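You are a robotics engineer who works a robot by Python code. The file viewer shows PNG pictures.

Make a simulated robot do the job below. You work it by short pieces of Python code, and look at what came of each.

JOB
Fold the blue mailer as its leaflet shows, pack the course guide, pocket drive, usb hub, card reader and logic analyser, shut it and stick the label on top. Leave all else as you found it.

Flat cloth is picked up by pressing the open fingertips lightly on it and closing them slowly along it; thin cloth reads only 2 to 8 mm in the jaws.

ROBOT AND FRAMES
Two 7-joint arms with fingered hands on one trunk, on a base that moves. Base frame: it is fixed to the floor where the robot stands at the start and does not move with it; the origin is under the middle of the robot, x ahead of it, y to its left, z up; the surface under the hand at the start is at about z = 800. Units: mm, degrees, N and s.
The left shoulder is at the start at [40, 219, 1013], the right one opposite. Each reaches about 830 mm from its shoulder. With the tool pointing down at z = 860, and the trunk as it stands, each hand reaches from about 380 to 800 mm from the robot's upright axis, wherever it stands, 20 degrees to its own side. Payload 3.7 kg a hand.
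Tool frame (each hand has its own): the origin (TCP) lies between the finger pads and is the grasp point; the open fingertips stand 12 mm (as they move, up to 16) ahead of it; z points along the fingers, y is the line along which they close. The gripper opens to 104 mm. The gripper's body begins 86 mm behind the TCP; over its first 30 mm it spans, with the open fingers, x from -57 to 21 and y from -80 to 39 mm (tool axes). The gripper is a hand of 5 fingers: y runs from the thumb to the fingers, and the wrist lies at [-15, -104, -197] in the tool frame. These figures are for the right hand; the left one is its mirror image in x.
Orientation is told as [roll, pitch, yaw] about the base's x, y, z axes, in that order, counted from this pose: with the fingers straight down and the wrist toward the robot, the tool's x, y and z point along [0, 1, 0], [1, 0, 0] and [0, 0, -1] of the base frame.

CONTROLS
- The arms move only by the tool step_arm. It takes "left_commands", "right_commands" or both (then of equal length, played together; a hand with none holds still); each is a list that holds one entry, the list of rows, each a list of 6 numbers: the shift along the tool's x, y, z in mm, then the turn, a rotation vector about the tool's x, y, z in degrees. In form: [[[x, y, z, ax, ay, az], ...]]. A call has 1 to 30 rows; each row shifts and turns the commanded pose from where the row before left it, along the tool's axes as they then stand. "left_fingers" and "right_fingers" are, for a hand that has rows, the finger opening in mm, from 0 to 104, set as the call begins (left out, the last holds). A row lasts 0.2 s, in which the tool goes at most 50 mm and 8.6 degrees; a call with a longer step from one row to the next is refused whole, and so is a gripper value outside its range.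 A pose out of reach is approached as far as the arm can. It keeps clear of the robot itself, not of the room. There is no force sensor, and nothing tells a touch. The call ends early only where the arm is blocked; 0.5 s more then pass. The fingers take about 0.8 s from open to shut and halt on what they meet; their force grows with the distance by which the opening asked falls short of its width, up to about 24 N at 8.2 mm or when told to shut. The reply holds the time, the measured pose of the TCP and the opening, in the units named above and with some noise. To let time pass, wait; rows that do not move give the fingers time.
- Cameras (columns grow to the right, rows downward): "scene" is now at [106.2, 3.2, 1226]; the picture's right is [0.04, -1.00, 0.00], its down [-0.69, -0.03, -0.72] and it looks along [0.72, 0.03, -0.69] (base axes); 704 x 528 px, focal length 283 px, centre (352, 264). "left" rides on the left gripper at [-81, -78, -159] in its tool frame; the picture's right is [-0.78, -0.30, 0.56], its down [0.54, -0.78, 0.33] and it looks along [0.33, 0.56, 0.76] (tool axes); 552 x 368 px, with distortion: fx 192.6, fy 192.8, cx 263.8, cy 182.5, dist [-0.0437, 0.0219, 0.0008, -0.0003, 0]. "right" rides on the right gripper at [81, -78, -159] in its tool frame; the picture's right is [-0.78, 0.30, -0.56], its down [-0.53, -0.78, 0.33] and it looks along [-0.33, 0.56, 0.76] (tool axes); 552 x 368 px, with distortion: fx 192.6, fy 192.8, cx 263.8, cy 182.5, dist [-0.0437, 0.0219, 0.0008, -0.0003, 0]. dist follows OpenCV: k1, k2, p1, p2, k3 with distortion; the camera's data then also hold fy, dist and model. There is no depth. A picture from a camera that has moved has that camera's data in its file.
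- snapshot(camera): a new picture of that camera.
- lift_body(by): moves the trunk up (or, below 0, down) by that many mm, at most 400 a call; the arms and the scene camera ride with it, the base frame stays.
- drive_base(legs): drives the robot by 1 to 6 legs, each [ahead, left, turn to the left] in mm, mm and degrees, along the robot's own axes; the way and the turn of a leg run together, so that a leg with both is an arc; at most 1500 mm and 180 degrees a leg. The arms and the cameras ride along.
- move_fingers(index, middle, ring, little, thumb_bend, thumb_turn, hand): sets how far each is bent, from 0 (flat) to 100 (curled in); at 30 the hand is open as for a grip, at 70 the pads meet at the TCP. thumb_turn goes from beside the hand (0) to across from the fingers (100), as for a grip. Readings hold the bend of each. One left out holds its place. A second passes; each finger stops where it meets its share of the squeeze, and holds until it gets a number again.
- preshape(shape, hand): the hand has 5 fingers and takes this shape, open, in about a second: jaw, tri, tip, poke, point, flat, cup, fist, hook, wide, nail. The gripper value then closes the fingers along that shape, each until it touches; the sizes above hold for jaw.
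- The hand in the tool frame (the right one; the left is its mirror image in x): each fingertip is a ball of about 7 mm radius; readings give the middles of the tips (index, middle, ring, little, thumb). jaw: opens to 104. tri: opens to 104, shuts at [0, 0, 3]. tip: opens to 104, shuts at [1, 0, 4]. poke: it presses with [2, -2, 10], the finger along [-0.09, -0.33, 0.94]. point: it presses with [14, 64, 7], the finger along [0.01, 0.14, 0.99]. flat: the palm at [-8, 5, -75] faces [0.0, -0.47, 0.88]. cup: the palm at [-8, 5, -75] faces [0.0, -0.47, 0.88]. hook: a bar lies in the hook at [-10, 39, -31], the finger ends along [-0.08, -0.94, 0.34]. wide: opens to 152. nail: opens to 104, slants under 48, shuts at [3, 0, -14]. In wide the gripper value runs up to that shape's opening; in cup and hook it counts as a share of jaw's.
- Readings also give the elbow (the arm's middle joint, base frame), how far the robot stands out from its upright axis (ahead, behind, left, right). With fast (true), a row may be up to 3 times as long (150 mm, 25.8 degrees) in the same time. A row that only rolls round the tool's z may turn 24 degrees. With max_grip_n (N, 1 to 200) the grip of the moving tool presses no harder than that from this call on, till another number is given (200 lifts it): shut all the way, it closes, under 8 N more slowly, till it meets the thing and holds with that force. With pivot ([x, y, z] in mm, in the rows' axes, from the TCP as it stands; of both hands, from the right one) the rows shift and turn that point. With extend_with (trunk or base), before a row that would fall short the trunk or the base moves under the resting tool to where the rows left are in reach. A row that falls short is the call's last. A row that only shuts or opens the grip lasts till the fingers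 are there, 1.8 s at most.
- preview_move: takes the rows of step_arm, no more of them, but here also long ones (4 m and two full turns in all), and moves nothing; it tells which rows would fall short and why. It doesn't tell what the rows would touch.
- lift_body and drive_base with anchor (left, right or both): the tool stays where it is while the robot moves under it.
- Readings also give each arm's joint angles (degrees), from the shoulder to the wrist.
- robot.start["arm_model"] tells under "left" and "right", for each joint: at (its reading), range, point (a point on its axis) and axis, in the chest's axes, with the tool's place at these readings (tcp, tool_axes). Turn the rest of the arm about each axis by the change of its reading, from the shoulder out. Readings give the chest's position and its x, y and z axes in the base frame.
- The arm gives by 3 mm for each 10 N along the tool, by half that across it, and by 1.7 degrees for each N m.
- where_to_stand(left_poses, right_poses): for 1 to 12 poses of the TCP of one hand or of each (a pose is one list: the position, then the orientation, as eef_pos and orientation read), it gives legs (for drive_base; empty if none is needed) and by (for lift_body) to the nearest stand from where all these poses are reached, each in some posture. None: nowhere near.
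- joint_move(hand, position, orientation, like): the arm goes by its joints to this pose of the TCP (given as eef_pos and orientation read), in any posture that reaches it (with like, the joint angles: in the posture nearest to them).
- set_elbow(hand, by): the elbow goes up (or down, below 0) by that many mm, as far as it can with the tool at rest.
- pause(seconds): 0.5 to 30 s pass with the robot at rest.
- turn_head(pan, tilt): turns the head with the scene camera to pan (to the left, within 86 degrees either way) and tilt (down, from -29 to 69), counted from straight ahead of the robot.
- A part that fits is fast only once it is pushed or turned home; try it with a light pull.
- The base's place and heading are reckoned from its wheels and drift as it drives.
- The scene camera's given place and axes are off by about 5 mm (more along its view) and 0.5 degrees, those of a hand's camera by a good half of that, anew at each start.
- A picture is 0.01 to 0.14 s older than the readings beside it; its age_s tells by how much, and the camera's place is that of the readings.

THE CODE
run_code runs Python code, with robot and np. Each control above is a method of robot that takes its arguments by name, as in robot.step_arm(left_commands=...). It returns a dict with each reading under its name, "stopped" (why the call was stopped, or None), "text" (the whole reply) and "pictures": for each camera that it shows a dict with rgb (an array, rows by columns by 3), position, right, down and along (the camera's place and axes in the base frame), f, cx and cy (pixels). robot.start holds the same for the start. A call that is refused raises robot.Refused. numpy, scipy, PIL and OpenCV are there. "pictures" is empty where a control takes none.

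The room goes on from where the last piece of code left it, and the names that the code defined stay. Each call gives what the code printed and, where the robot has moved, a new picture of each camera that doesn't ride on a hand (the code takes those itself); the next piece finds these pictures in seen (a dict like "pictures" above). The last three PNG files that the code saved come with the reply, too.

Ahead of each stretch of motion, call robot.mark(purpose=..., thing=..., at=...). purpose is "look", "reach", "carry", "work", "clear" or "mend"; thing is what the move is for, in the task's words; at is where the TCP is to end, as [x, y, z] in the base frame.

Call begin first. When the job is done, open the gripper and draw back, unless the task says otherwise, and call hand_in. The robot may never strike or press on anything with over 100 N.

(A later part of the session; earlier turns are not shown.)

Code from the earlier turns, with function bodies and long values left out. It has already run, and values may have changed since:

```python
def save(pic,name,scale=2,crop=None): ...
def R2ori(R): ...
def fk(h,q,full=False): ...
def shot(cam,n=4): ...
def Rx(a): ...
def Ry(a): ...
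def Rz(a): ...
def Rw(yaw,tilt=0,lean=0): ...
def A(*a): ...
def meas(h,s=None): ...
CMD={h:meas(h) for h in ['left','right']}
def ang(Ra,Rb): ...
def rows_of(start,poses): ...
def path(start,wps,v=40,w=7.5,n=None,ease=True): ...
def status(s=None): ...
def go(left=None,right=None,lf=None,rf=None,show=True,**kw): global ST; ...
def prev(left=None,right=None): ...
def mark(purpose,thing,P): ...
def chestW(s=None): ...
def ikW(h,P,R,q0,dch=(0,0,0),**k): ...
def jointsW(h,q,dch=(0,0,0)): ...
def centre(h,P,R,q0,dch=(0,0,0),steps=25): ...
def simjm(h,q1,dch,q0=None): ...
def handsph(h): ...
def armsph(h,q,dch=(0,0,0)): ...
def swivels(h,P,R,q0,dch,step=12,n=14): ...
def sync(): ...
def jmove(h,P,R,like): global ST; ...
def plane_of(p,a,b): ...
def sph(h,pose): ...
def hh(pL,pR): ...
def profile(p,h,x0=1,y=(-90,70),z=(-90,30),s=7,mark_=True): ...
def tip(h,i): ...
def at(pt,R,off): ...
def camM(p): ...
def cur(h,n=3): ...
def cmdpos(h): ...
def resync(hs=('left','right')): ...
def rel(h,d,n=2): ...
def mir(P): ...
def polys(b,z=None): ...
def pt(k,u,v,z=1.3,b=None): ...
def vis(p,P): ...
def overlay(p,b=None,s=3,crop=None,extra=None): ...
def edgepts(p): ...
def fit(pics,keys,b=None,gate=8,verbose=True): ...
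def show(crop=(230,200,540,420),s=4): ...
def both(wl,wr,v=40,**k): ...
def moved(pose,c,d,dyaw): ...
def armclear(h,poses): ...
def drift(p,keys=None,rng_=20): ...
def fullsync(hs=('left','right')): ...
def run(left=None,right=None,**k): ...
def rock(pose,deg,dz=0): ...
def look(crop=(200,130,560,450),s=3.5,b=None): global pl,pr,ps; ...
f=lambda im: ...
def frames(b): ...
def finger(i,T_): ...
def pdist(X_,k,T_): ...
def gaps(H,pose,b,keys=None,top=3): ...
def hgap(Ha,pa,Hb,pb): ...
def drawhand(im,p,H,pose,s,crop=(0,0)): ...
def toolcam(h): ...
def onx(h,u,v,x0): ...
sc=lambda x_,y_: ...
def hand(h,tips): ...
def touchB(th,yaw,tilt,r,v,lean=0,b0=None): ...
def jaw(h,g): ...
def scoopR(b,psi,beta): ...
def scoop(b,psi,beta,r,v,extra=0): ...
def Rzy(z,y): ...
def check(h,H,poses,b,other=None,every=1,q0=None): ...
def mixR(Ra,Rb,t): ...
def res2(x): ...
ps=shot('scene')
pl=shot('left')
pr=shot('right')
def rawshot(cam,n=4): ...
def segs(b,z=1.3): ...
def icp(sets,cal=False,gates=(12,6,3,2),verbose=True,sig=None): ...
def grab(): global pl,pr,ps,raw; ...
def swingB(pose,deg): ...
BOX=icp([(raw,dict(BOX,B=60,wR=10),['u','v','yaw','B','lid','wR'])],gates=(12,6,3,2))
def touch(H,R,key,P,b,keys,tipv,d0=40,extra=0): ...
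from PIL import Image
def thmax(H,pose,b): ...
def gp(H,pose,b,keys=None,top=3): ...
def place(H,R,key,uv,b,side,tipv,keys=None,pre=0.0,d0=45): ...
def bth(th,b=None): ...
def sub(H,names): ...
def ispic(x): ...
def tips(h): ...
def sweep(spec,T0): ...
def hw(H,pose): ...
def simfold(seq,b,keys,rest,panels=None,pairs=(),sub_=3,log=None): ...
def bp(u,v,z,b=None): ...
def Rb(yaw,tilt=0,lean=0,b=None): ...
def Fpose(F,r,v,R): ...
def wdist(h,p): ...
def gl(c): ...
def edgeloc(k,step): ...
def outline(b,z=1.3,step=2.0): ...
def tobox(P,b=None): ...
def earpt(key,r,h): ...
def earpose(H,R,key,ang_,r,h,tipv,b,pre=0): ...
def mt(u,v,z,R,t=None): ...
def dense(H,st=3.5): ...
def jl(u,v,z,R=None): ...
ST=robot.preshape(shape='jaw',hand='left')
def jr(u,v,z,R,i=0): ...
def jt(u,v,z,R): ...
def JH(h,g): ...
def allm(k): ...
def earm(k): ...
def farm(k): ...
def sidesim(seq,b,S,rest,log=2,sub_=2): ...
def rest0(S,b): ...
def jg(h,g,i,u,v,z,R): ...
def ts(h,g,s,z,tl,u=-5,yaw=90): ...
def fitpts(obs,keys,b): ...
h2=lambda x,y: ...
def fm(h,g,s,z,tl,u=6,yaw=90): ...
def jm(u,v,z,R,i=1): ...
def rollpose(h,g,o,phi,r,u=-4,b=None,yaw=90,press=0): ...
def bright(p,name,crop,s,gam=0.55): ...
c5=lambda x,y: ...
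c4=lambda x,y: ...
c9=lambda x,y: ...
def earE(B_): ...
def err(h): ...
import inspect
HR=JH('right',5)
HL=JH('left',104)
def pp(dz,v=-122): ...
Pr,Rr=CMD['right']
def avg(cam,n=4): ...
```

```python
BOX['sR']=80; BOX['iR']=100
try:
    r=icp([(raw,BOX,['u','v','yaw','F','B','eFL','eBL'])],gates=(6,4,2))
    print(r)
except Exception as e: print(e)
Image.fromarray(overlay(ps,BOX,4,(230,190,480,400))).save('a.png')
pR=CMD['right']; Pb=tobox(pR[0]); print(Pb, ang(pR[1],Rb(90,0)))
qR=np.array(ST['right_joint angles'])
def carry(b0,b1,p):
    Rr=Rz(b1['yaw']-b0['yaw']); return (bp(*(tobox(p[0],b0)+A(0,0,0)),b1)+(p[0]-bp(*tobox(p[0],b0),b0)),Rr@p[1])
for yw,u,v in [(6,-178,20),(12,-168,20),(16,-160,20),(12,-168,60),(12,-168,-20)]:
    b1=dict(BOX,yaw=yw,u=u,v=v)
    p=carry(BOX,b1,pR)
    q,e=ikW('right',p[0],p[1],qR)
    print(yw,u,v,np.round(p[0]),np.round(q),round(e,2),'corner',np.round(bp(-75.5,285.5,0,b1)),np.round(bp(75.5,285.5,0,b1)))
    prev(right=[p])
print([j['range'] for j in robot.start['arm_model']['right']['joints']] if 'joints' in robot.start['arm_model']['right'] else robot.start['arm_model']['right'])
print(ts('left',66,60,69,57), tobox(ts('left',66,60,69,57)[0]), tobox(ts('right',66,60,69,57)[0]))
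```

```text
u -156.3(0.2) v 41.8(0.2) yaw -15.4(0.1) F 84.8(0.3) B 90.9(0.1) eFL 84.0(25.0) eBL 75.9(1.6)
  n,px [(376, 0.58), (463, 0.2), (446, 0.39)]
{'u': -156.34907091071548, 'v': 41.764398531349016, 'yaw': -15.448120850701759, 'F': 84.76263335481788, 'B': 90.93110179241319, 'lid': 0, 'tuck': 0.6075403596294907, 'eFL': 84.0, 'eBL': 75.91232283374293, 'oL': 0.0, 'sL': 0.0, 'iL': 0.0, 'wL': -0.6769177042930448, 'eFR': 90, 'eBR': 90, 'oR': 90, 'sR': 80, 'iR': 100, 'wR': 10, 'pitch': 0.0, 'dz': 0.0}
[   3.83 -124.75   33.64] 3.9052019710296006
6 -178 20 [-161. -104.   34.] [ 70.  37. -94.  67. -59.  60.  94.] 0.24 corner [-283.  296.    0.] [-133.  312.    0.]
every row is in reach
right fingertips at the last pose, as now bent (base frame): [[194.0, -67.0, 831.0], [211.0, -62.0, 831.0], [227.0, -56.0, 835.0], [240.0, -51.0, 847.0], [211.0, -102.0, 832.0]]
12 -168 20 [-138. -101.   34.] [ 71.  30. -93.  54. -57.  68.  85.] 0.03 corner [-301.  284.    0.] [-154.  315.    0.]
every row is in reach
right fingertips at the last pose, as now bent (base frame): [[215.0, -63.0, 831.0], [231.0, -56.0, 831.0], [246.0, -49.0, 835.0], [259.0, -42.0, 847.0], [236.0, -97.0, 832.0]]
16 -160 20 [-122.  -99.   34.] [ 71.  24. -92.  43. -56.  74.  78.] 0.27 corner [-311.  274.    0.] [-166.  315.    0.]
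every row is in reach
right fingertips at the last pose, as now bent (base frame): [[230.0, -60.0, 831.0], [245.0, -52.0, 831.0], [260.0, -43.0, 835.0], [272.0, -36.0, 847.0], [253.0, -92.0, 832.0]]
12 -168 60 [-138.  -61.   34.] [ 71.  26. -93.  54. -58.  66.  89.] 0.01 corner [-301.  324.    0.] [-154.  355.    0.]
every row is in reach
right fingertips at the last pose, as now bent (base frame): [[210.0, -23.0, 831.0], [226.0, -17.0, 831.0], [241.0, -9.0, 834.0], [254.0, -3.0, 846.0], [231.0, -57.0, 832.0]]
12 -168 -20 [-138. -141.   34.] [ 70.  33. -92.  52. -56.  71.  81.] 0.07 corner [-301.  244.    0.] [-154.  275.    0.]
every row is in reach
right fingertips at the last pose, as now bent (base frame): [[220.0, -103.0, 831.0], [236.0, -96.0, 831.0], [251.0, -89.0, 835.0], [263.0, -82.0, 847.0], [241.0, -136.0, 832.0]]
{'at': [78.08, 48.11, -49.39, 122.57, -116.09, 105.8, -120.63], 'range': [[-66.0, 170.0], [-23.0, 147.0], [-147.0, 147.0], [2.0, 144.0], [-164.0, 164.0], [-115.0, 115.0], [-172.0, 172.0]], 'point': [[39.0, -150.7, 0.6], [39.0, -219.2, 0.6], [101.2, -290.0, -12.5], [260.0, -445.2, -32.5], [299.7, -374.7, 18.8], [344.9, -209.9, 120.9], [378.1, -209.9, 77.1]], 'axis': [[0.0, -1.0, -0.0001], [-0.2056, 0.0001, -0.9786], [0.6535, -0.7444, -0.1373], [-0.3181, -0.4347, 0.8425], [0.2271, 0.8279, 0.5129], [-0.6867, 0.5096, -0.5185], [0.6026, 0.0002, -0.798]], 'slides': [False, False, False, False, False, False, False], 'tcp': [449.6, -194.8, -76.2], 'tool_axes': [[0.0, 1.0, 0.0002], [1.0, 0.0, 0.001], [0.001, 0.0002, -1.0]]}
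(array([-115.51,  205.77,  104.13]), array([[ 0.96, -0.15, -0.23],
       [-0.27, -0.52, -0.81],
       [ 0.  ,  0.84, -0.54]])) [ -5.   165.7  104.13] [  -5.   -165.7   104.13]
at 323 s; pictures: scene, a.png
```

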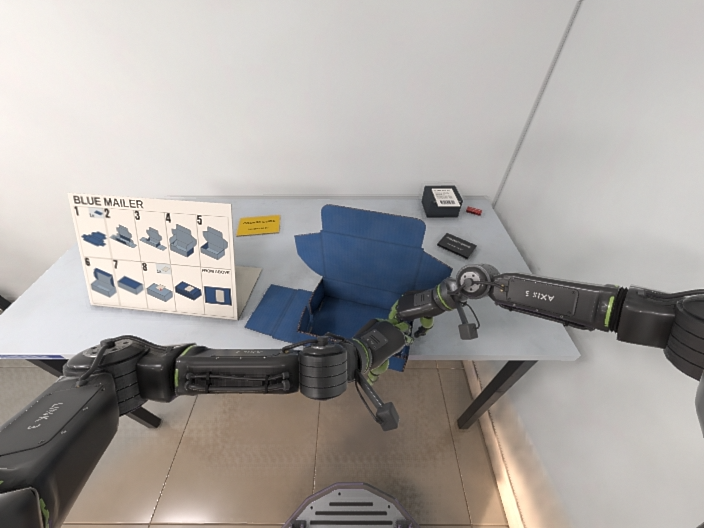

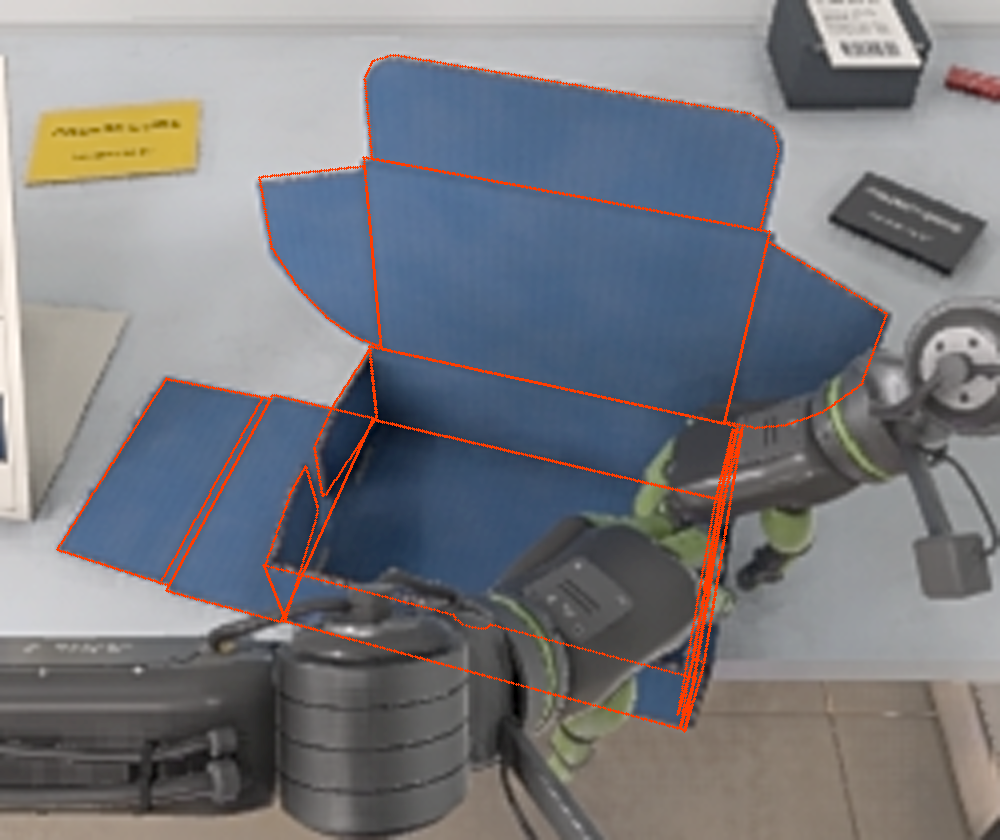

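```python
BOX.update(r)
def leftseq(b):
    global BOX
    old=BOX; BOX=b
    try:
        S=[jg('left',104,1,-125,285,-50,Rb(-48,48)),jg('left',104,1,-60,263,-50,Rb(-48,48)),jg('left',104,1,-56,250,18,Rb(-48,48)),jg('left',104,1,-48,226,68,Rb(-56,50)),jg('left',104,1,-25,190,108,Rb(-72,54)),jg('left',104,1,0,156,128,Rb(-84,56))]
        S2=[ts('left',66,*x) for x in [(60,69,57),(30,70,56),(17,66,53),(16,58,45),(19,50,37)]]
        S3=[ts('left',50,13,47,0)]
    finally: BOX=old
    return S,S2,S3
qL=np.array(ST['left_joint angles'])
for yw,u,v in [(6,-178,20),(10,-172,20),(14,-165,20),(10,-172,-15)]:
    b1=dict(BOX,yaw=yw,u=u,v=v)
    S,S2,S3=leftseq(b1)
    print(yw,u,v)
    q=qL
    for p in path(CMD['left'],[S[0]]): q,e=ikW('left',p[0],p[1],q)
    for p in S+S2+S3:
        q,e=ikW('left',p[0],p[1],q)
        print('  ',np.round(p[0]),np.round(q),round(e,1),wdist('left',p))
    print(armclear('left',path(CMD['left'],S+S2+S3))[0].min())
```

```text
6 -178 20
   [-371.  311.  -91.] [  26.   55. -114.   74. -115.  -73.  169.] 0.2 509
   [-304.  296.  -91.] [  48.   43. -144.   71.  -93.  -80.  169.] 3.1 521
   [-299.  283.  -23.] [  59.   53. -144.   90.  -97.  -72.  163.] 0.0 459
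   [-284.  264.   25.] [  68.   57. -144.   95. -107.  -65.  169.] 0.5 441
   [-248.  237.   63.] [  75.   53. -144.   95. -112.  -63.  169.] 39.0 474
   [-213.  208.   81.] [  78.   47. -144.   93. -113.  -63.  169.] 70.7 516
   [-200.  184.  104.] [  82.   44. -144.   94. -113.  -61.  169.] 83.8 526
   [-197.  154.  105.] [  83.   41. -144.   95. -109.  -58.  169.] 76.5 520
   [-196.  139.  100.] [  85.   39. -144.   96. -107.  -54.  169.] 71.8 514
   [-195.  134.   88.] [  88.   38. -144.   98. -105.  -44.  169.] 65.9 503
   [-195.  133.   76.] [  90.   37. -144.   99. -103.  -35.  169.] 60.4 494
   [-194.  125.   50.] [  85.   32. -117.   87.  -61.   30.  130.] 0.0 469
133.0
10 -172 20
   [-385.  296.  -91.] [   3.   56.  -81.   78. -128.  -62.  169.] 0.1 496
   [-317.  286.  -91.] [  23.   52. -101.   74. -115.  -63.  169.] 0.3 508
   [-311.  274.  -23.] [  27.   62.  -99.   94. -112.  -55.  162.] 0.1 444
   [-295.  256.   25.] [  38.   66. -103.   99. -119.  -50.  169.] 0.1 424
   [-257.  231.   63.] [  74.   54. -144.   97. -111.  -63.  169.] 25.5 456
   [-220.  205.   81.] [  78.   48. -144.   94. -111.  -62.  169.] 58.1 499
   [-206.  182.  104.] [  82.   45. -144.   95. -111.  -61.  169.] 71.6 509
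   [-200.  152.  105.] [  83.   41. -144.   96. -107.  -58.  169.] 64.9 504
   [-198.  138.  100.] [  84.   39. -144.   96. -105.  -54.  169.] 60.6 500
   [-197.  132.   88.] [  87.   38. -144.   98. -103.  -45.  169.] 55.1 489
   [-197.  131.   76.] [  90.   37. -144.  100. -100.  -35.  169.] 50.0 480
   [-195.  124.   50.] [  85.   32. -118.   90.  -67.   27.  138.] 0.1 461
148.0
14 -165 20
   [-397.  281.  -91.] [  -3.   54.  -76.   82. -125.  -61.  163.] 0.0 485
   [-328.  275.  -91.] [   5.   51.  -75.   78. -125.  -54.  168.] 0.1 496
   [-321.  264.  -23.] [   3.   60.  -70.   97. -118.  -47.  159.] 0.2 432
   [-304.  247.   25.] [  10.   65.  -72.  103. -124.  -41.  167.] 0.1 410
   [-265.  225.   63.] [  74.   54. -144.   98. -109.  -64.  169.] 12.0 439
   [-225.  202.   81.] [  78.   48. -144.   95. -109.  -62.  169.] 45.5 482
   [-210.  180.  104.] [  82.   45. -144.   97. -109.  -61.  169.] 59.5 493
   [-203.  150.  105.] [  83.   41. -144.   97. -105.  -58.  169.] 53.4 490
   [-199.  136.  100.] [  84.   39. -144.   97. -103.  -55.  169.] 49.5 486
   [-198.  130.   88.] [  87.   38. -144.   99. -100.  -45.  169.] 44.5 476
   [-197.  129.   76.] [  90.   37. -144.  100.  -98.  -36.  169.] 39.7 468
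   [-196.  122.   50.] [  87.   32. -120.   91.  -72.   24.  148.] 0.0 455
154.0
10 -172 -15
   [-385.  261.  -91.] [  -1.   53.  -75.   81. -129.  -57.  166.] 0.0 486
   [-317.  251.  -91.] [  10.   50.  -79.   77. -126.  -52.  169.] 0.1 498
   [-311.  239.  -23.] [   9.   59.  -75.   96. -119.  -44.  160.] 0.2 435
   [-295.  221.   25.] [  17.   63.  -77.  102. -126.  -39.  169.] 0.1 414
   [-257.  196.   63.] [  75.   49. -144.   97. -108.  -62.  169.] 14.9 446
   [-220.  170.   81.] [  79.   43. -144.   95. -108.  -61.  169.] 48.6 490
   [-206.  147.  104.] [  82.   40. -144.   96. -108.  -60.  169.] 62.6 502
   [-200.  117.  105.] [  84.   36. -144.   95. -104.  -58.  169.] 56.7 499
   [-198.  103.  100.] [  85.   34. -144.   95. -101.  -54.  169.] 52.8 496
   [-197.   97.   88.] [  88.   33. -144.   97.  -99.  -45.  169.] 47.7 486
   [-197.   96.   76.] [  90.   32. -144.   98.  -96.  -36.  169.] 42.9 478
   [-195.   89.   50.] [  85.   27. -118.   88.  -70.   26.  145.] 0.0 467
162.0
at 323 s; pictures: none, as the robot has not moved
```

```python
b1=dict(BOX,yaw=10,u=-172,v=20)
S,S2,S3=leftseq(b1)
q=np.array([50,45,-85,80,70,60,-10.])
for p in S+S2+S3:
    q,e=ikW('left',p[0],p[1],q); print('  ',np.round(p[0]),np.round(q),round(e,1))
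print()
def ikpath(h,L,q=None,show=True):
    q=np.array(ST[h+'_joint angles']) if q is None else q
    out=[]
    for p in L:
        q1,e=ikW(h,p[0],p[1],q); out.append(q1)
        if show: print('  ',np.round(p[0]),np.round(q1),round(e,1),'dq',round(np.abs(q1-q).max()))
        q=q1
    return out
P0,R0_=CMD['left']
wps=[(P0+A(-10,25,45),R0_),(A(-310,150,150),Rw(-42,15)),(A(-345,270,120),Rw(-42,25)),(A(-375,300,40),Rw(-40,42)),(S[0][0]+A(-5,5,50),S[0][1]),S[0]]
L=path(CMD['left'],wps)
_=ikpath('left',L)
```

```text
[-385.  296.  -91.] [  18.   55. -104.   78.   65.   70.  -16.] 0.2
   [-317.  286.  -91.] [  24.   52. -102.   74.   65.   63.  -11.] 0.1
   [-311.  274.  -23.] [  28.   62. -100.   94.   69.   55.  -19.] 0.1
   [-295.  256.   25.] [  36.   66. -101.   99.   60.   50.  -11.] 0.1
   [-257.  231.   63.] [  50.   62. -105.   91.   39.   52.   15.] 0.0
   [-220.  205.   81.] [  59.   53. -108.   78.   29.   60.   31.] 0.0
   [-206.  182.  104.] [  63.   48. -109.   74.   25.   63.   38.] 0.0
   [-200.  152.  105.] [  64.   46. -109.   76.   26.   58.   37.] 0.0
   [-198.  138.  100.] [  65.   44. -110.   77.   25.   53.   38.] 0.0
   [-197.  132.   88.] [  70.   44. -113.   81.   23.   45.   41.] 0.0
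   [-197.  131.   76.] [  75.   43. -118.   84.   19.   37.   45.] 0.0
   [-195.  124.   50.] [ 100.   21. -144.   90.   -8.   15.   95.] 0.3

   [-285.  -12.  112.] [ 54.  26. -86. 122.  15. -62.  56.] 0.0 dq 4
   [-292.   10.  137.] [ 56.  30. -85. 128.  18. -64.  56.] 0.0 dq 6
   [-297.   43.  143.] [ 56.  36. -84. 133.  18. -64.  56.] 0.0 dq 7
   [-302.   85.  148.] [ 55.  45. -83. 137.  19. -60.  55.] 0.0 dq 9
   [-307.  128.  150.] [ 55.  56. -83. 141.  20. -54.  54.] 0.0 dq 10
   [-314.  168.  149.] [ 51.  66. -81. 141.  22. -43.  51.] 7.0 dq 11
   [-323.  210.  143.] [ 43.  78. -78. 141.  14. -28.  53.] 6.3 dq 15
   [-335.  249.  132.] [ 32.  87. -75. 140. -11. -18.  73.] 0.1 dq 25
   [-347.  274.  117.] [ 25.  91. -77. 136. -64. -16. 121.] 0.2 dq 53
   [-361.  290.   85.] [  20.   89.  -83.  128. -102.  -30.  151.] 0.0 dq 38
   [-374.  300.   45.] [  15.   82.  -88.  116. -114.  -45.  158.] 0.0 dq 15
   [-383.  301.    7.] [  12.   75.  -90.  106. -118.  -54.  160.] 0.1 dq 10
   [-390.  301.  -33.] [  10.   67.  -91.   94. -120.  -61.  162.] 0.0 dq 11
   [-388.  299.  -72.] [  10.   60.  -91.   84. -121.  -64.  165.] 0.0 dq 11
   [-385.  296.  -91.] [  10.   56.  -91.   78. -122.  -66.  166.] 0.0 dq 6
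at 323 s; pictures: none, as the robot has not moved
```

```python
import types
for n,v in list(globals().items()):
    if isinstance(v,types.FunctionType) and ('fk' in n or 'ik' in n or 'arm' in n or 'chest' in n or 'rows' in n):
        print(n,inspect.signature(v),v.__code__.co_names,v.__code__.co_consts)
print(chestW())
```

```text
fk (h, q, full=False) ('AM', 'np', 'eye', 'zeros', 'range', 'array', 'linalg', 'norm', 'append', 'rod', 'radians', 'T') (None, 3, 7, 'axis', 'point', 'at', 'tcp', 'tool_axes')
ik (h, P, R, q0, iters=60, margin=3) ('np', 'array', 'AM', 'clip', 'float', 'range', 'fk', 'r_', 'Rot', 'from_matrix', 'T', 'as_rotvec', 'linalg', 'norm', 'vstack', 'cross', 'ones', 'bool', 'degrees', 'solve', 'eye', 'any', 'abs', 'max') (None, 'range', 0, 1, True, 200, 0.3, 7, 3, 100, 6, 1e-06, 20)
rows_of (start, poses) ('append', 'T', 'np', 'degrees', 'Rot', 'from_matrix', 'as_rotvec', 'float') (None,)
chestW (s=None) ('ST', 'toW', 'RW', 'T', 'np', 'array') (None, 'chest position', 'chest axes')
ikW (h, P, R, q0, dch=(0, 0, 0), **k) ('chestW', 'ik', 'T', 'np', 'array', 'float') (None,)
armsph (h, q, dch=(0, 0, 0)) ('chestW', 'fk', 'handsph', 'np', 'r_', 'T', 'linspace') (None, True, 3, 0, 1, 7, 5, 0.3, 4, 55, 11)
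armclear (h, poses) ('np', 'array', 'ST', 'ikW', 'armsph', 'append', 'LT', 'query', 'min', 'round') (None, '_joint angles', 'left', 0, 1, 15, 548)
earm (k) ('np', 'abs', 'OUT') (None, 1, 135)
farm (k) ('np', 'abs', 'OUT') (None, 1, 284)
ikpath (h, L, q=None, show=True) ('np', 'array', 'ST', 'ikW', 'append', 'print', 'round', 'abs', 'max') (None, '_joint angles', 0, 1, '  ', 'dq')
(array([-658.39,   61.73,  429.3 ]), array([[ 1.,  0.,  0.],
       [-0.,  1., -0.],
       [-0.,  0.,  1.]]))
at 323 s; pictures: none, as the robot has not moved
```

```python
def fkW(h,q):
    C,Rc=chestW(); P,R=fk(h,q)[:2]; return C+Rc@P,Rc@R
qL=np.array(ST['left_joint angles'])
print(fkW('left',qL)[0],meas('left')[0])
P0,R0_=CMD['left']
pA=(P0+A(-12,25,40),R0_)
qA,_=ikW('left',*pA,qL)
pH=(S[0][0]+A(0,5,150),Rw(-42,44))
qH,e=ikW('left',*pH,np.array([25,75,-95,105,65,50,-15.])); print(qA.round(),qH.round(),e)
mid=[fkW('left',qA+(qH-qA)*t) for t in np.linspace(0,1,7)]
for p in mid: print(np.round(p[0]),np.round(R2ori(p[1])),gaps(HL,p,b1,top=1))
full=mid+[S[0]]+S[1:]+S2+S3
prev(left=full)
```

```text
[-281.65  -19.67   91.25] [-281.52  -18.99   89.8 ]
[ 55.  29. -85. 127.  17. -64.  56.] [ 23.  83. -97. 116.  62.  50. -19.] 0.05385045837527787
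[-293.    5.  131.] [ -0. -15. -46.] [(58.1, 'F', 'middle3', (-224, -35, 16))]
[-331.   29.   81.] [ -6. -13. -56.] [(14.4, 'F', 'ring3', (-176, -6, -13))]
[-366.   58.   51.] [-12. -17. -61.] [(25.9, 'F', 'little3', (-169, 40, -32))]
[-389.   93.   39.] [-16. -24. -60.] [(39.8, 'F', 'little2', (-169, 89, -47))]
[-396.  142.   38.] [-17. -32. -54.] [(42.8, 'F', 'little3', (-161, 138, -47))]
[-391.  210.   44.] [-12. -39. -47.] [(78.8, 'F', 'ring3', (-164, 198, -42))]
[-385.  301.   59.] [ -0. -44. -42.] [(99.8, 'iL', 'ring3', (-112, 297, 103))]
every row is in reach
left fingertips at the last pose, as now bent (base frame): [[156.0, 82.0, 847.0], [172.0, 87.0, 846.0], [189.0, 89.0, 850.0], [202.0, 97.0, 870.0], [128.0, 195.0, 848.0]]
at 323 s; pictures: scene
```

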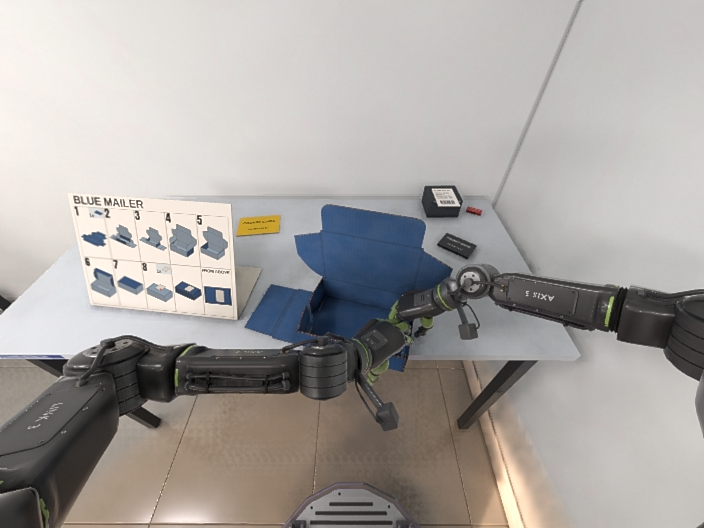

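```python
pA=(P0+A(-15,22,45),R0_)
qA,_=ikW('left',*pA,qL)
pH=(S[0][0]+A(5,0,185),Rw(-44,44))
qH,e=ikW('left',*pH,np.array([25,75,-95,105,62,50,-15.])); print(qA.round(),qH.round(),e)
mid=[fkW('left',qA+(qH-qA)*t) for t in np.linspace(0,1,7)]
pE=(S[0][0]+A(0,0,110),S[0][1])
L=path(CMD['left'],mid+[pE],v=36,w=6.5)
n=len(L); print(n)
# right: re-pinch first, then turn the box
pR=(bp(3.8,-123.6,33.6),Rb(91.5,0))
def boxat(t): return dict(BOX,yaw=BOX['yaw']+(b1['yaw']-BOX['yaw'])*t,u=BOX['u']+(b1['u']-BOX['u'])*t,v=BOX['v']+(b1['v']-BOX['v'])*min(1,t*1.5))
tt=np.r_[np.zeros(4),(1-np.cos(np.linspace(0,np.pi,n-3)[1:]))/2]
Rr_=[carry(BOX,boxat(t),pR) for t in tt]
qs=ikpath('left',L)
for p,p2,t in zip(L,Rr_,tt): print(round(t,2),gaps(HL,p,boxat(t),top=1),hgap(HL,p,HR,p2)[0],np.round(p2[0]),np.round(bp(75.5,288,0,boxat(t))))
prev(left=L,right=Rr_)
```

```text
[ 55.  28. -85. 127.  17. -65.  56.] [ 26.  89. -96. 122.  60.  46. -16.] 0.13189866025404637
15
   [-285.  -12.  115.] [ 54.  26. -86. 122.  15. -62.  56.] 0.0 dq 4
   [-297.    3.  136.] [ 55.  28. -85. 127.  17. -65.  56.] 0.0 dq 6
   [-313.   17.  114.] [ 55.  34. -87. 128.  21. -55.  52.] 0.0 dq 10
   [-333.   34.   86.] [ 53.  39. -91. 126.  23. -44.  47.] 0.1 dq 11
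   [-355.   55.   67.] [ 51.  46. -94. 126.  24. -31.  42.] 0.1 dq 13
   [-376.   82.   57.] [ 48.  54. -96. 125.  23. -17.  39.] 0.1 dq 14
   [-388.  115.   55.] [ 41.  61. -93. 125.  18.  -4.  39.] 0.1 dq 13
   [-393.  149.   59.] [ 25.  68. -79. 124.  15.   6.  37.] 0.0 dq 16
   [-391.  183.   65.] [  3.  72. -59. 123.  19.  13.  28.] 0.0 dq 21
   [-388.  217.   73.] [-15.  75. -43. 123.  29.  20.  16.] 0.0 dq 18
   [-384.  260.   84.] [-31.  81. -31. 122.  41.  30.   3.] 0.1 dq 16
   [-380.  293.   93.] [-42.  87. -25. 121.  54.  41.  -9.] 0.1 dq 12
   [-380.  296.   85.] [-43.  82. -25. 120.  54.  42. -13.] 0.0 dq 4
   [-383.  296.   46.] [-38.  70. -28. 112.  43.  41.  -8.] 0.0 dq 12
   [-385.  296.   19.] [-34.  65. -32. 106.  39.  43.  -6.] 0.0 dq 6
0.0 [(40.1, 'iR', 'index3', (-63, -161, 3))] 25 [-186.  -78.   34.] [ -7. 299.   0.]
0.0 [(61.8, 'iR', 'index3', (-78, -140, -9))] 50 [-186.  -78.   34.] [ -7. 299.   0.]
0.0 [(39.8, 'F', 'middle3', (-207, -90, 4))] 61 [-186.  -78.   34.] [ -7. 299.   0.]
0.0 [(18.5, 'F', 'ring3', (-182, -72, -13))] 83 [-186.  -78.   34.] [ -7. 299.   0.]
0.02 [(33.3, 'F', 'little3', (-181, -41, -34))] 115 [-185.  -79.   34.] [-10. 300.   0.]
0.08 [(57.1, 'F', 'little3', (-174, -14, -62))] 151 [-183.  -82.   34.] [-17. 302.   0.]
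0.17 [(75.9, 'F', 'little3', (-177, 29, -81))] 186 [-179.  -86.   34.] [-30. 304.   0.]
0.29 [(85.1, 'F', 'little3', (-186, 82, -88))] 222 [-174.  -91.   34.] [-46. 307.   0.]
0.43 [(85.4, 'F', 'little3', (-196, 137, -84))] 258 [-169.  -96.   34.] [-65. 309.   0.]
0.57 [(92.3, 'F', 'ring3', (-196, 172, -78))] 294 [-163. -101.   34.] [-85. 310.   0.]
0.71 [(122.5, 'F', 'middle3', (-208, 220, -72))] 335 [-158. -103.   34.] [-105.  311.    0.]
0.83 [(137.3, 'iL', 'ring3', (-133, 276, 135))] 365 [-153. -103.   34.] [-122.  314.    0.]
0.92 [(126.9, 'iL', 'thumb3', (-195, 334, 43))] 369 [-150. -102.   34.] [-136.  316.    0.]
0.98 [(90.3, 'iL', 'ring3', (-115, 295, 92))] 368 [-148. -101.   34.] [-145.  317.    0.]
1.0 [(67.3, 'iL', 'ring3', (-114, 298, 65))] 369 [-147. -101.   34.] [-148.  317.    0.]
every row is in reach
left fingertips at the last pose, as now bent (base frame): [[-32.0, 262.0, 859.0], [-23.0, 276.0, 859.0], [-15.0, 291.0, 864.0], [-21.0, 313.0, 873.0], [-96.0, 308.0, 774.0]]
right fingertips at the last pose, as now bent (base frame): [[208.0, -63.0, 831.0], [224.0, -57.0, 831.0], [240.0, -51.0, 835.0], [253.0, -46.0, 847.0], [226.0, -98.0, 832.0]]
at 323 s; pictures: scene
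```

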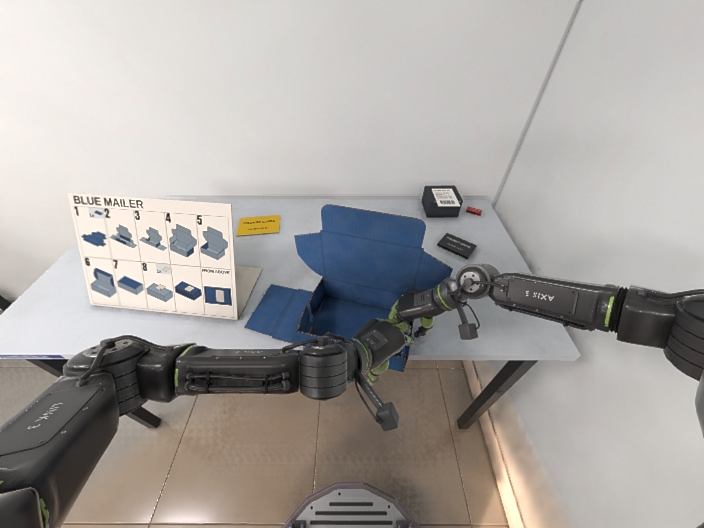

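```python
zs=[112,122,112,95,78,66,60,57,55,52,47,40,31,23,19]
L2=[(A(p[0][0],p[0][1],z),p[1]) for p,z in zip(L,zs)]
L2[11]=(A(-381,283,40),L2[11][1]); L2[12]=(A(-382,293,31),L2[12][1])
qs=ikpath('left',L2,show=False); print(np.round(qs[-1]), [int(q[5]) for q in qs])
print(min(gaps(HL,p,boxat(t),top=1)[0][0] for p,t in zip(L2,tt)))
rows=rows_of(CMD['left'],L2); print(np.abs(np.array(rows)).max(0))
if qs[-1][5]>0:
    mark('carry','blue mailer',Rr_[-1][0])
    run(left=L2,right=Rr_,rf=0)
    grab()
    r=icp([(raw,b1,['u','v','yaw','F','B'])],gates=(12,6,3,2)); 
    Image.fromarray(overlay(ps,r,4,(220,190,480,410))).save('a.png')
    save(pl,'b.png',2); save(pr,'c.png',2)
```

```text
[-33.  65. -33. 106.  40.  43.  -7.] [-62, -63, -54, -44, -32, -18, -4, 6, 13, 21, 30, 35, 39, 41, 43]
25.9
[28.05 35.69 22.77  6.14  5.77  4.88]
left P [-384.8  296.8   18.7] err [ 0.   0.3 -0.3] rot err [ 0.2  0.1 -0.1] gap 103.0 jaw elbow [-672.  570.  305.] q [-28.8, 67.3, -39.5, 106.3, 44.5, 45.0, -10.3]
    tips(tool) [[-5.6, 57.7, 2.8], [11.8, 58.9, 3.7], [27.7, 59.7, 0.0], [42.9, 56.5, -18.8], [-0.3, -59.1, 2.3]]
    index [-356.1  267.2   59.6] middle [-344.2  279.9   59.9] thumb [-414.9  320.   -26.6]
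right P [-145.7 -100.7   33.3] err [ 1.1  0.4 -0.3] rot err [-0.5  0.2 -0.2] gap 5.8 jaw elbow [-361. -317.  336.] q [70.1, 33.0, -93.0, 59.9, -58.4, 63.8, 91.3]
    tips(tool) [[5.0, 10.8, 3.5], [-11.2, 6.6, 2.5], [-27.9, 2.0, -0.4], [-42.5, 8.5, -12.2], [1.4, -9.2, 1.6]]
    index [-152.7  -91.1   29.8] middle [-136.   -92.    30.7] thumb [-145.3 -110.    31.8]
t 326.7 stopped None chest [-658.8   63.8  430.5]
u -163.9(0.5) v 28.0(0.3) yaw 4.7(0.2) F 75.0(0.8) B 92.4(0.2)
  n,px [(137, 0.69), (284, 0.46), (102, 0.66)]
at 327 s; pictures: scene, a.png, b.png, c.png
```

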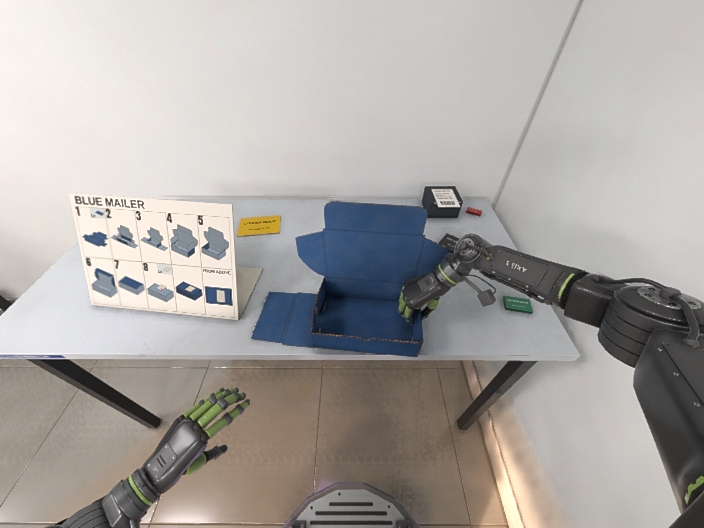

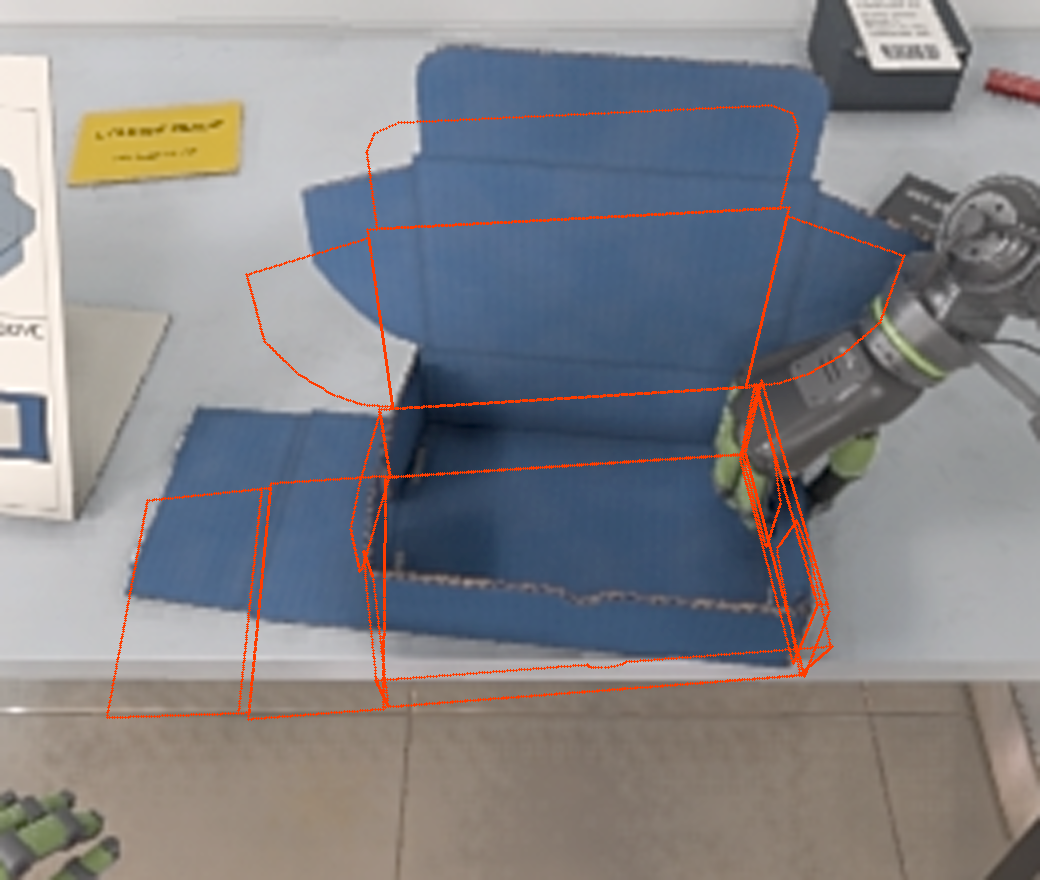

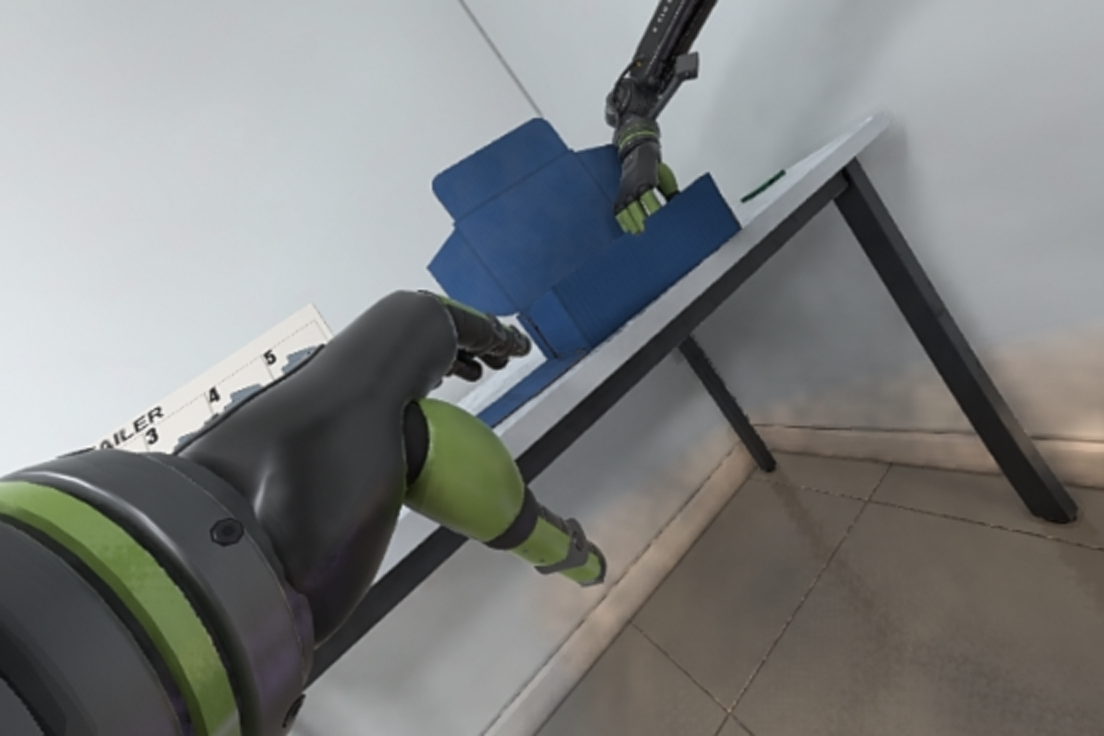

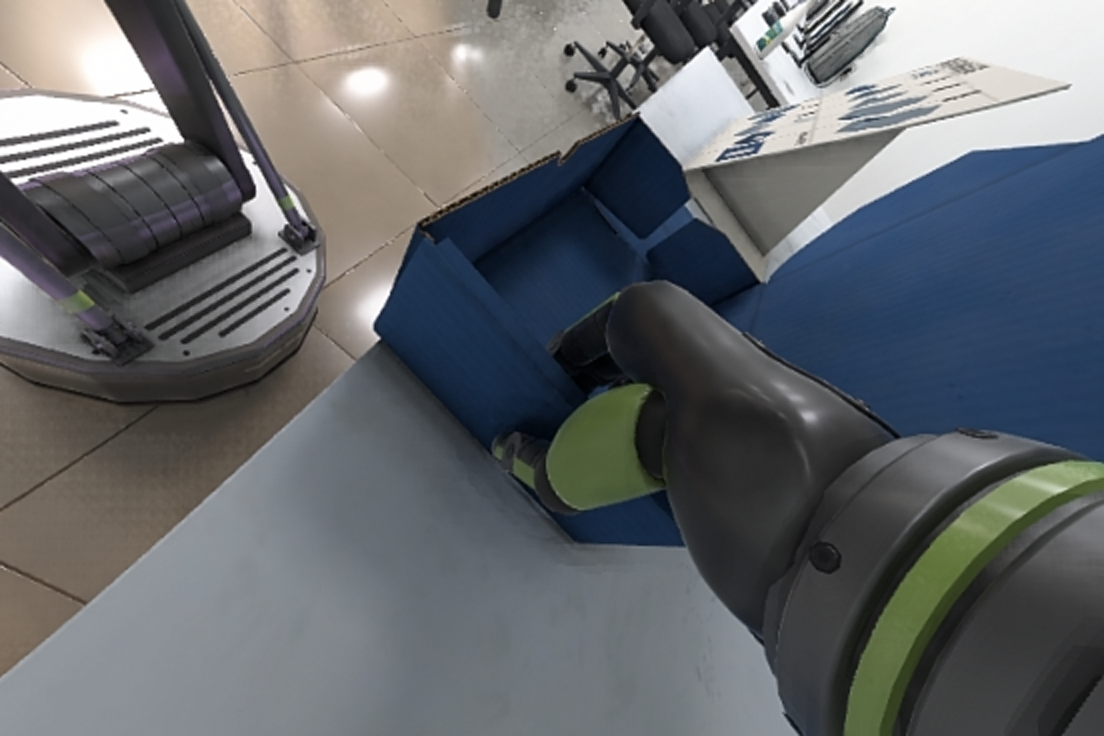

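```python
b0=dict(BOX,u=-133,v=22,yaw=-6)
r=icp([(raw,b0,['u','v','yaw'])],gates=(12,6,3))
r=icp([(raw,r,['u','v','yaw','F','B','eBL','eFL'])],gates=(4,3,2))
Image.fromarray(overlay(ps,r,4,(220,190,480,410))).save('a.png')
Image.fromarray(overlay(pr,r,4,(170,30,420,290))).save('b.png')
print(tobox(meas('right')[0],r))
```

```text
u -137.8(0.3) v 22.0(0.4) yaw -6.1(0.1)
  n,px [(462, 0.46), (604, 0.74), (457, 0.65)]
u -137.2(0.3) v 22.0(0.2) yaw -5.2(0.1) F 82.3(0.6) B 89.3(0.1) eBL 80.0(1.4) eFL 84.4(2.5)
  n,px [(537, 0.65), (603, 0.54), (473, 0.61)]
[   2.57 -122.96   33.3 ]
at 327 s; pictures: a.png, b.png
```

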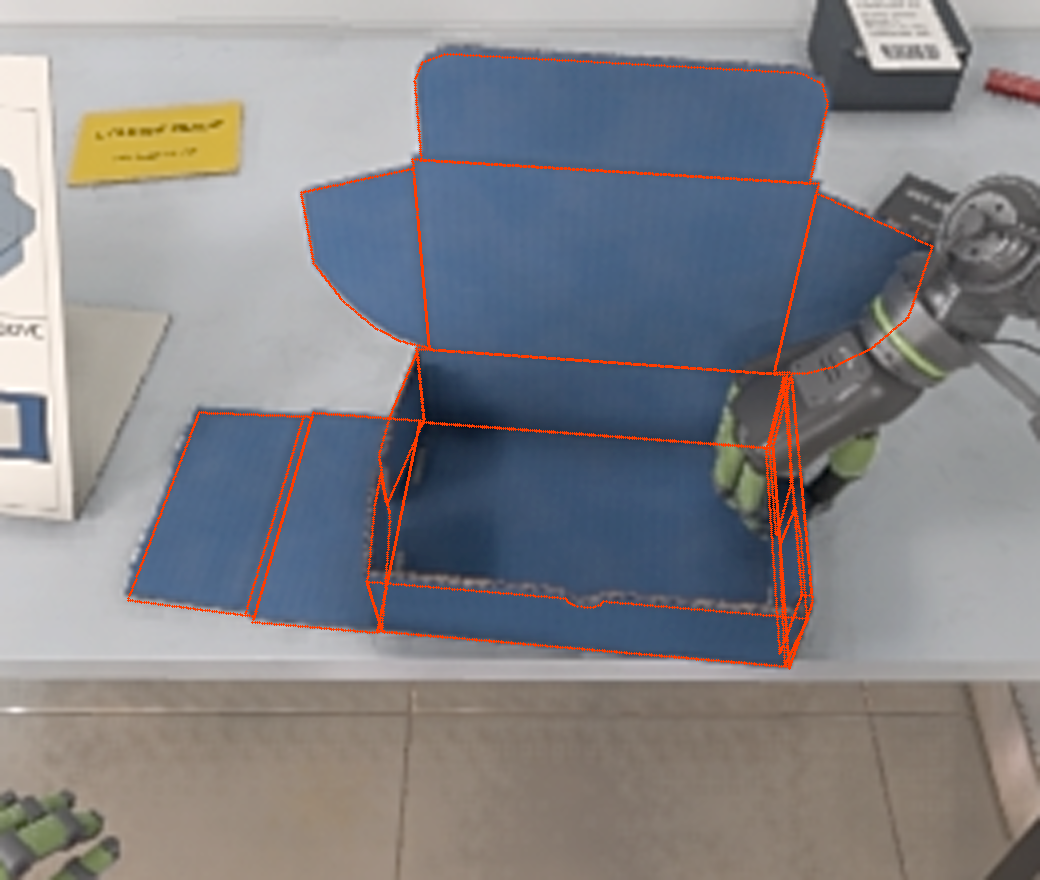

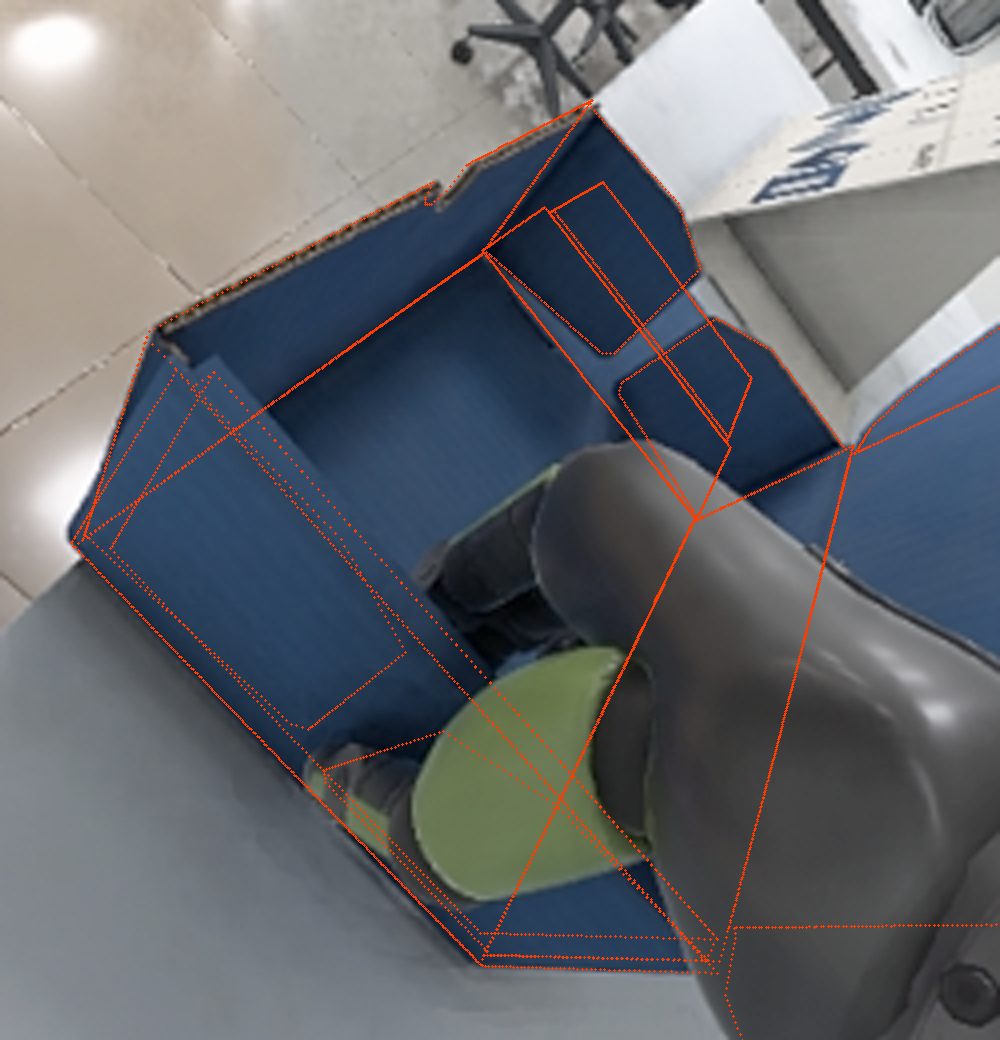

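```python
BOX.update(r); BOX['F']=85
piv=meas('right')[0].copy()
def rotbox(b,d,piv,sh=(0,0)):
    c=piv+Rz(d)@(A(b['u'],b['v'],piv[2])-piv)
    return dict(b,u=c[0]+sh[0],v=c[1]+sh[1],yaw=b['yaw']+d)
b2=rotbox(BOX,16,piv); print(b2['u'],b2['v'],b2['yaw'],np.round(bp(-75.5,285.5,0,b2)),np.round(bp(75.5,288,0,b2)))
g=56; H=JH('left',g); print(jaw('left',g))
def hk(u,v,z,b,R): return at(bp(u,v,z,b),R,jaw('left',g)[0])
for yw,tl in [(-25,40),(-30,35),(-20,35),(-30,45)]:
    R=Rw(yw,tl)
    for u in (-65,-72,-77):
        p=hk(u,55,58,BOX,R); p2=hk(u,55,58,b2,R)
        print(yw,tl,u,gaps(H,p,BOX,top=2),gaps(H,p2,b2,top=1),np.round(ikW('left',*p,np.array(ST['left_joint angles']))[0]))
```

```text
-171.3189899928611 19.611505316607065 10.829461952052732 [-299.  286.    0.] [-151.  317.    0.]
[[ -6.24  35.16   3.92]
 [ 11.32  34.6    4.08]
 [ 27.32  36.16   0.24]
 [ 42.8   37.76 -12.64]
 [ -0.   -35.36   2.6 ]]
-25 40 -65 [(8.4, 'F', 'index2', (-167, 58, 18)), (11.4, 'eFL', 'little3', (-161, 149, 21))] [(9.3, 'F', 'index2', (-167, 60, 19))] [-17.  -5. -11. 109.  35. -23. -45.]
-25 40 -72 [(2.4, 'F', 'index2', (-165, 57, 12)), (10.8, 'eFL', 'little3', (-162, 142, 20))] [(3.1, 'F', 'index2', (-165, 59, 13))] [-18.  -5. -11. 110.  36. -23. -46.]
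-25 40 -77 [(-1.8, 'F', 'index2', (-163, 56, 9)), (10.3, 'eFL', 'little3', (-163, 137, 20))] [(-1.3, 'F', 'index2', (-163, 58, 9))] [-19.  -5. -11. 111.  36. -23. -46.]
-30 35 -65 [(10.8, 'F', 'index2', (-168, 57, 21)), (13.7, 'eFL', 'little3', (-162, 156, 23))] [(11.5, 'F', 'index2', (-165, 58, 22))] [-13.   0. -13. 111.  30. -32. -34.]
-30 35 -72 [(4.6, 'F', 'index2', (-165, 57, 15)), (13.0, 'eFL', 'little3', (-163, 149, 22))] [(5.0, 'F', 'index2', (-162, 57, 16))] [-14.  -0. -13. 112.  31. -32. -35.]
-30 35 -77 [(0.0, 'F', 'index2', (-163, 56, 11)), (12.6, 'eFL', 'little3', (-160, 144, 22))] [(0.4, 'F', 'index2', (-163, 57, 11))] [-15.  -0. -13. 113.  31. -32. -36.]
-20 35 -65 [(10.6, 'F', 'index2', (-168, 56, 20)), (11.6, 'eFL', 'little3', (-160, 148, 21))] [(11.1, 'F', 'index2', (-168, 58, 21))] [-19. -16.  -8. 112.  22. -30. -42.]
-20 35 -72 [(4.4, 'F', 'index2', (-165, 56, 14)), (11.0, 'eFL', 'little3', (-160, 141, 21))] [(4.7, 'F', 'index2', (-165, 57, 15))] [-20. -17.  -8. 113.  22. -30. -43.]
-20 35 -77 [(-0.1, 'F', 'index2', (-163, 56, 10)), (10.5, 'eFL', 'little3', (-161, 136, 20))] [(0.2, 'F', 'index2', (-163, 56, 11))] [-21. -17.  -8. 114.  23. -29. -43.]
-30 45 -65 [(6.3, 'F', 'index2', (-167, 59, 16)), (7.7, 'table', 'thumb3')] [(7.3, 'F', 'thumb3', (-93, 93, -15))] [-12.  11. -21. 105.  46. -11. -41.]
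-30 45 -72 [(0.6, 'F', 'index2', (-164, 58, 11)), (10.3, 'eFL', 'little3', (-164, 144, 19))] [(1.7, 'F', 'index2', (-164, 61, 12))] [-13.  11. -21. 106.  46. -11. -42.]
-30 45 -77 [(-3.4, 'F', 'index2', (-162, 58, 7)), (9.9, 'eFL', 'little3', (-164, 139, 19))] [(-2.6, 'F', 'index2', (-162, 59, 8))] [-14.  11. -21. 107.  47. -10. -43.]
at 327 s; pictures: none, as the robot has not moved
```

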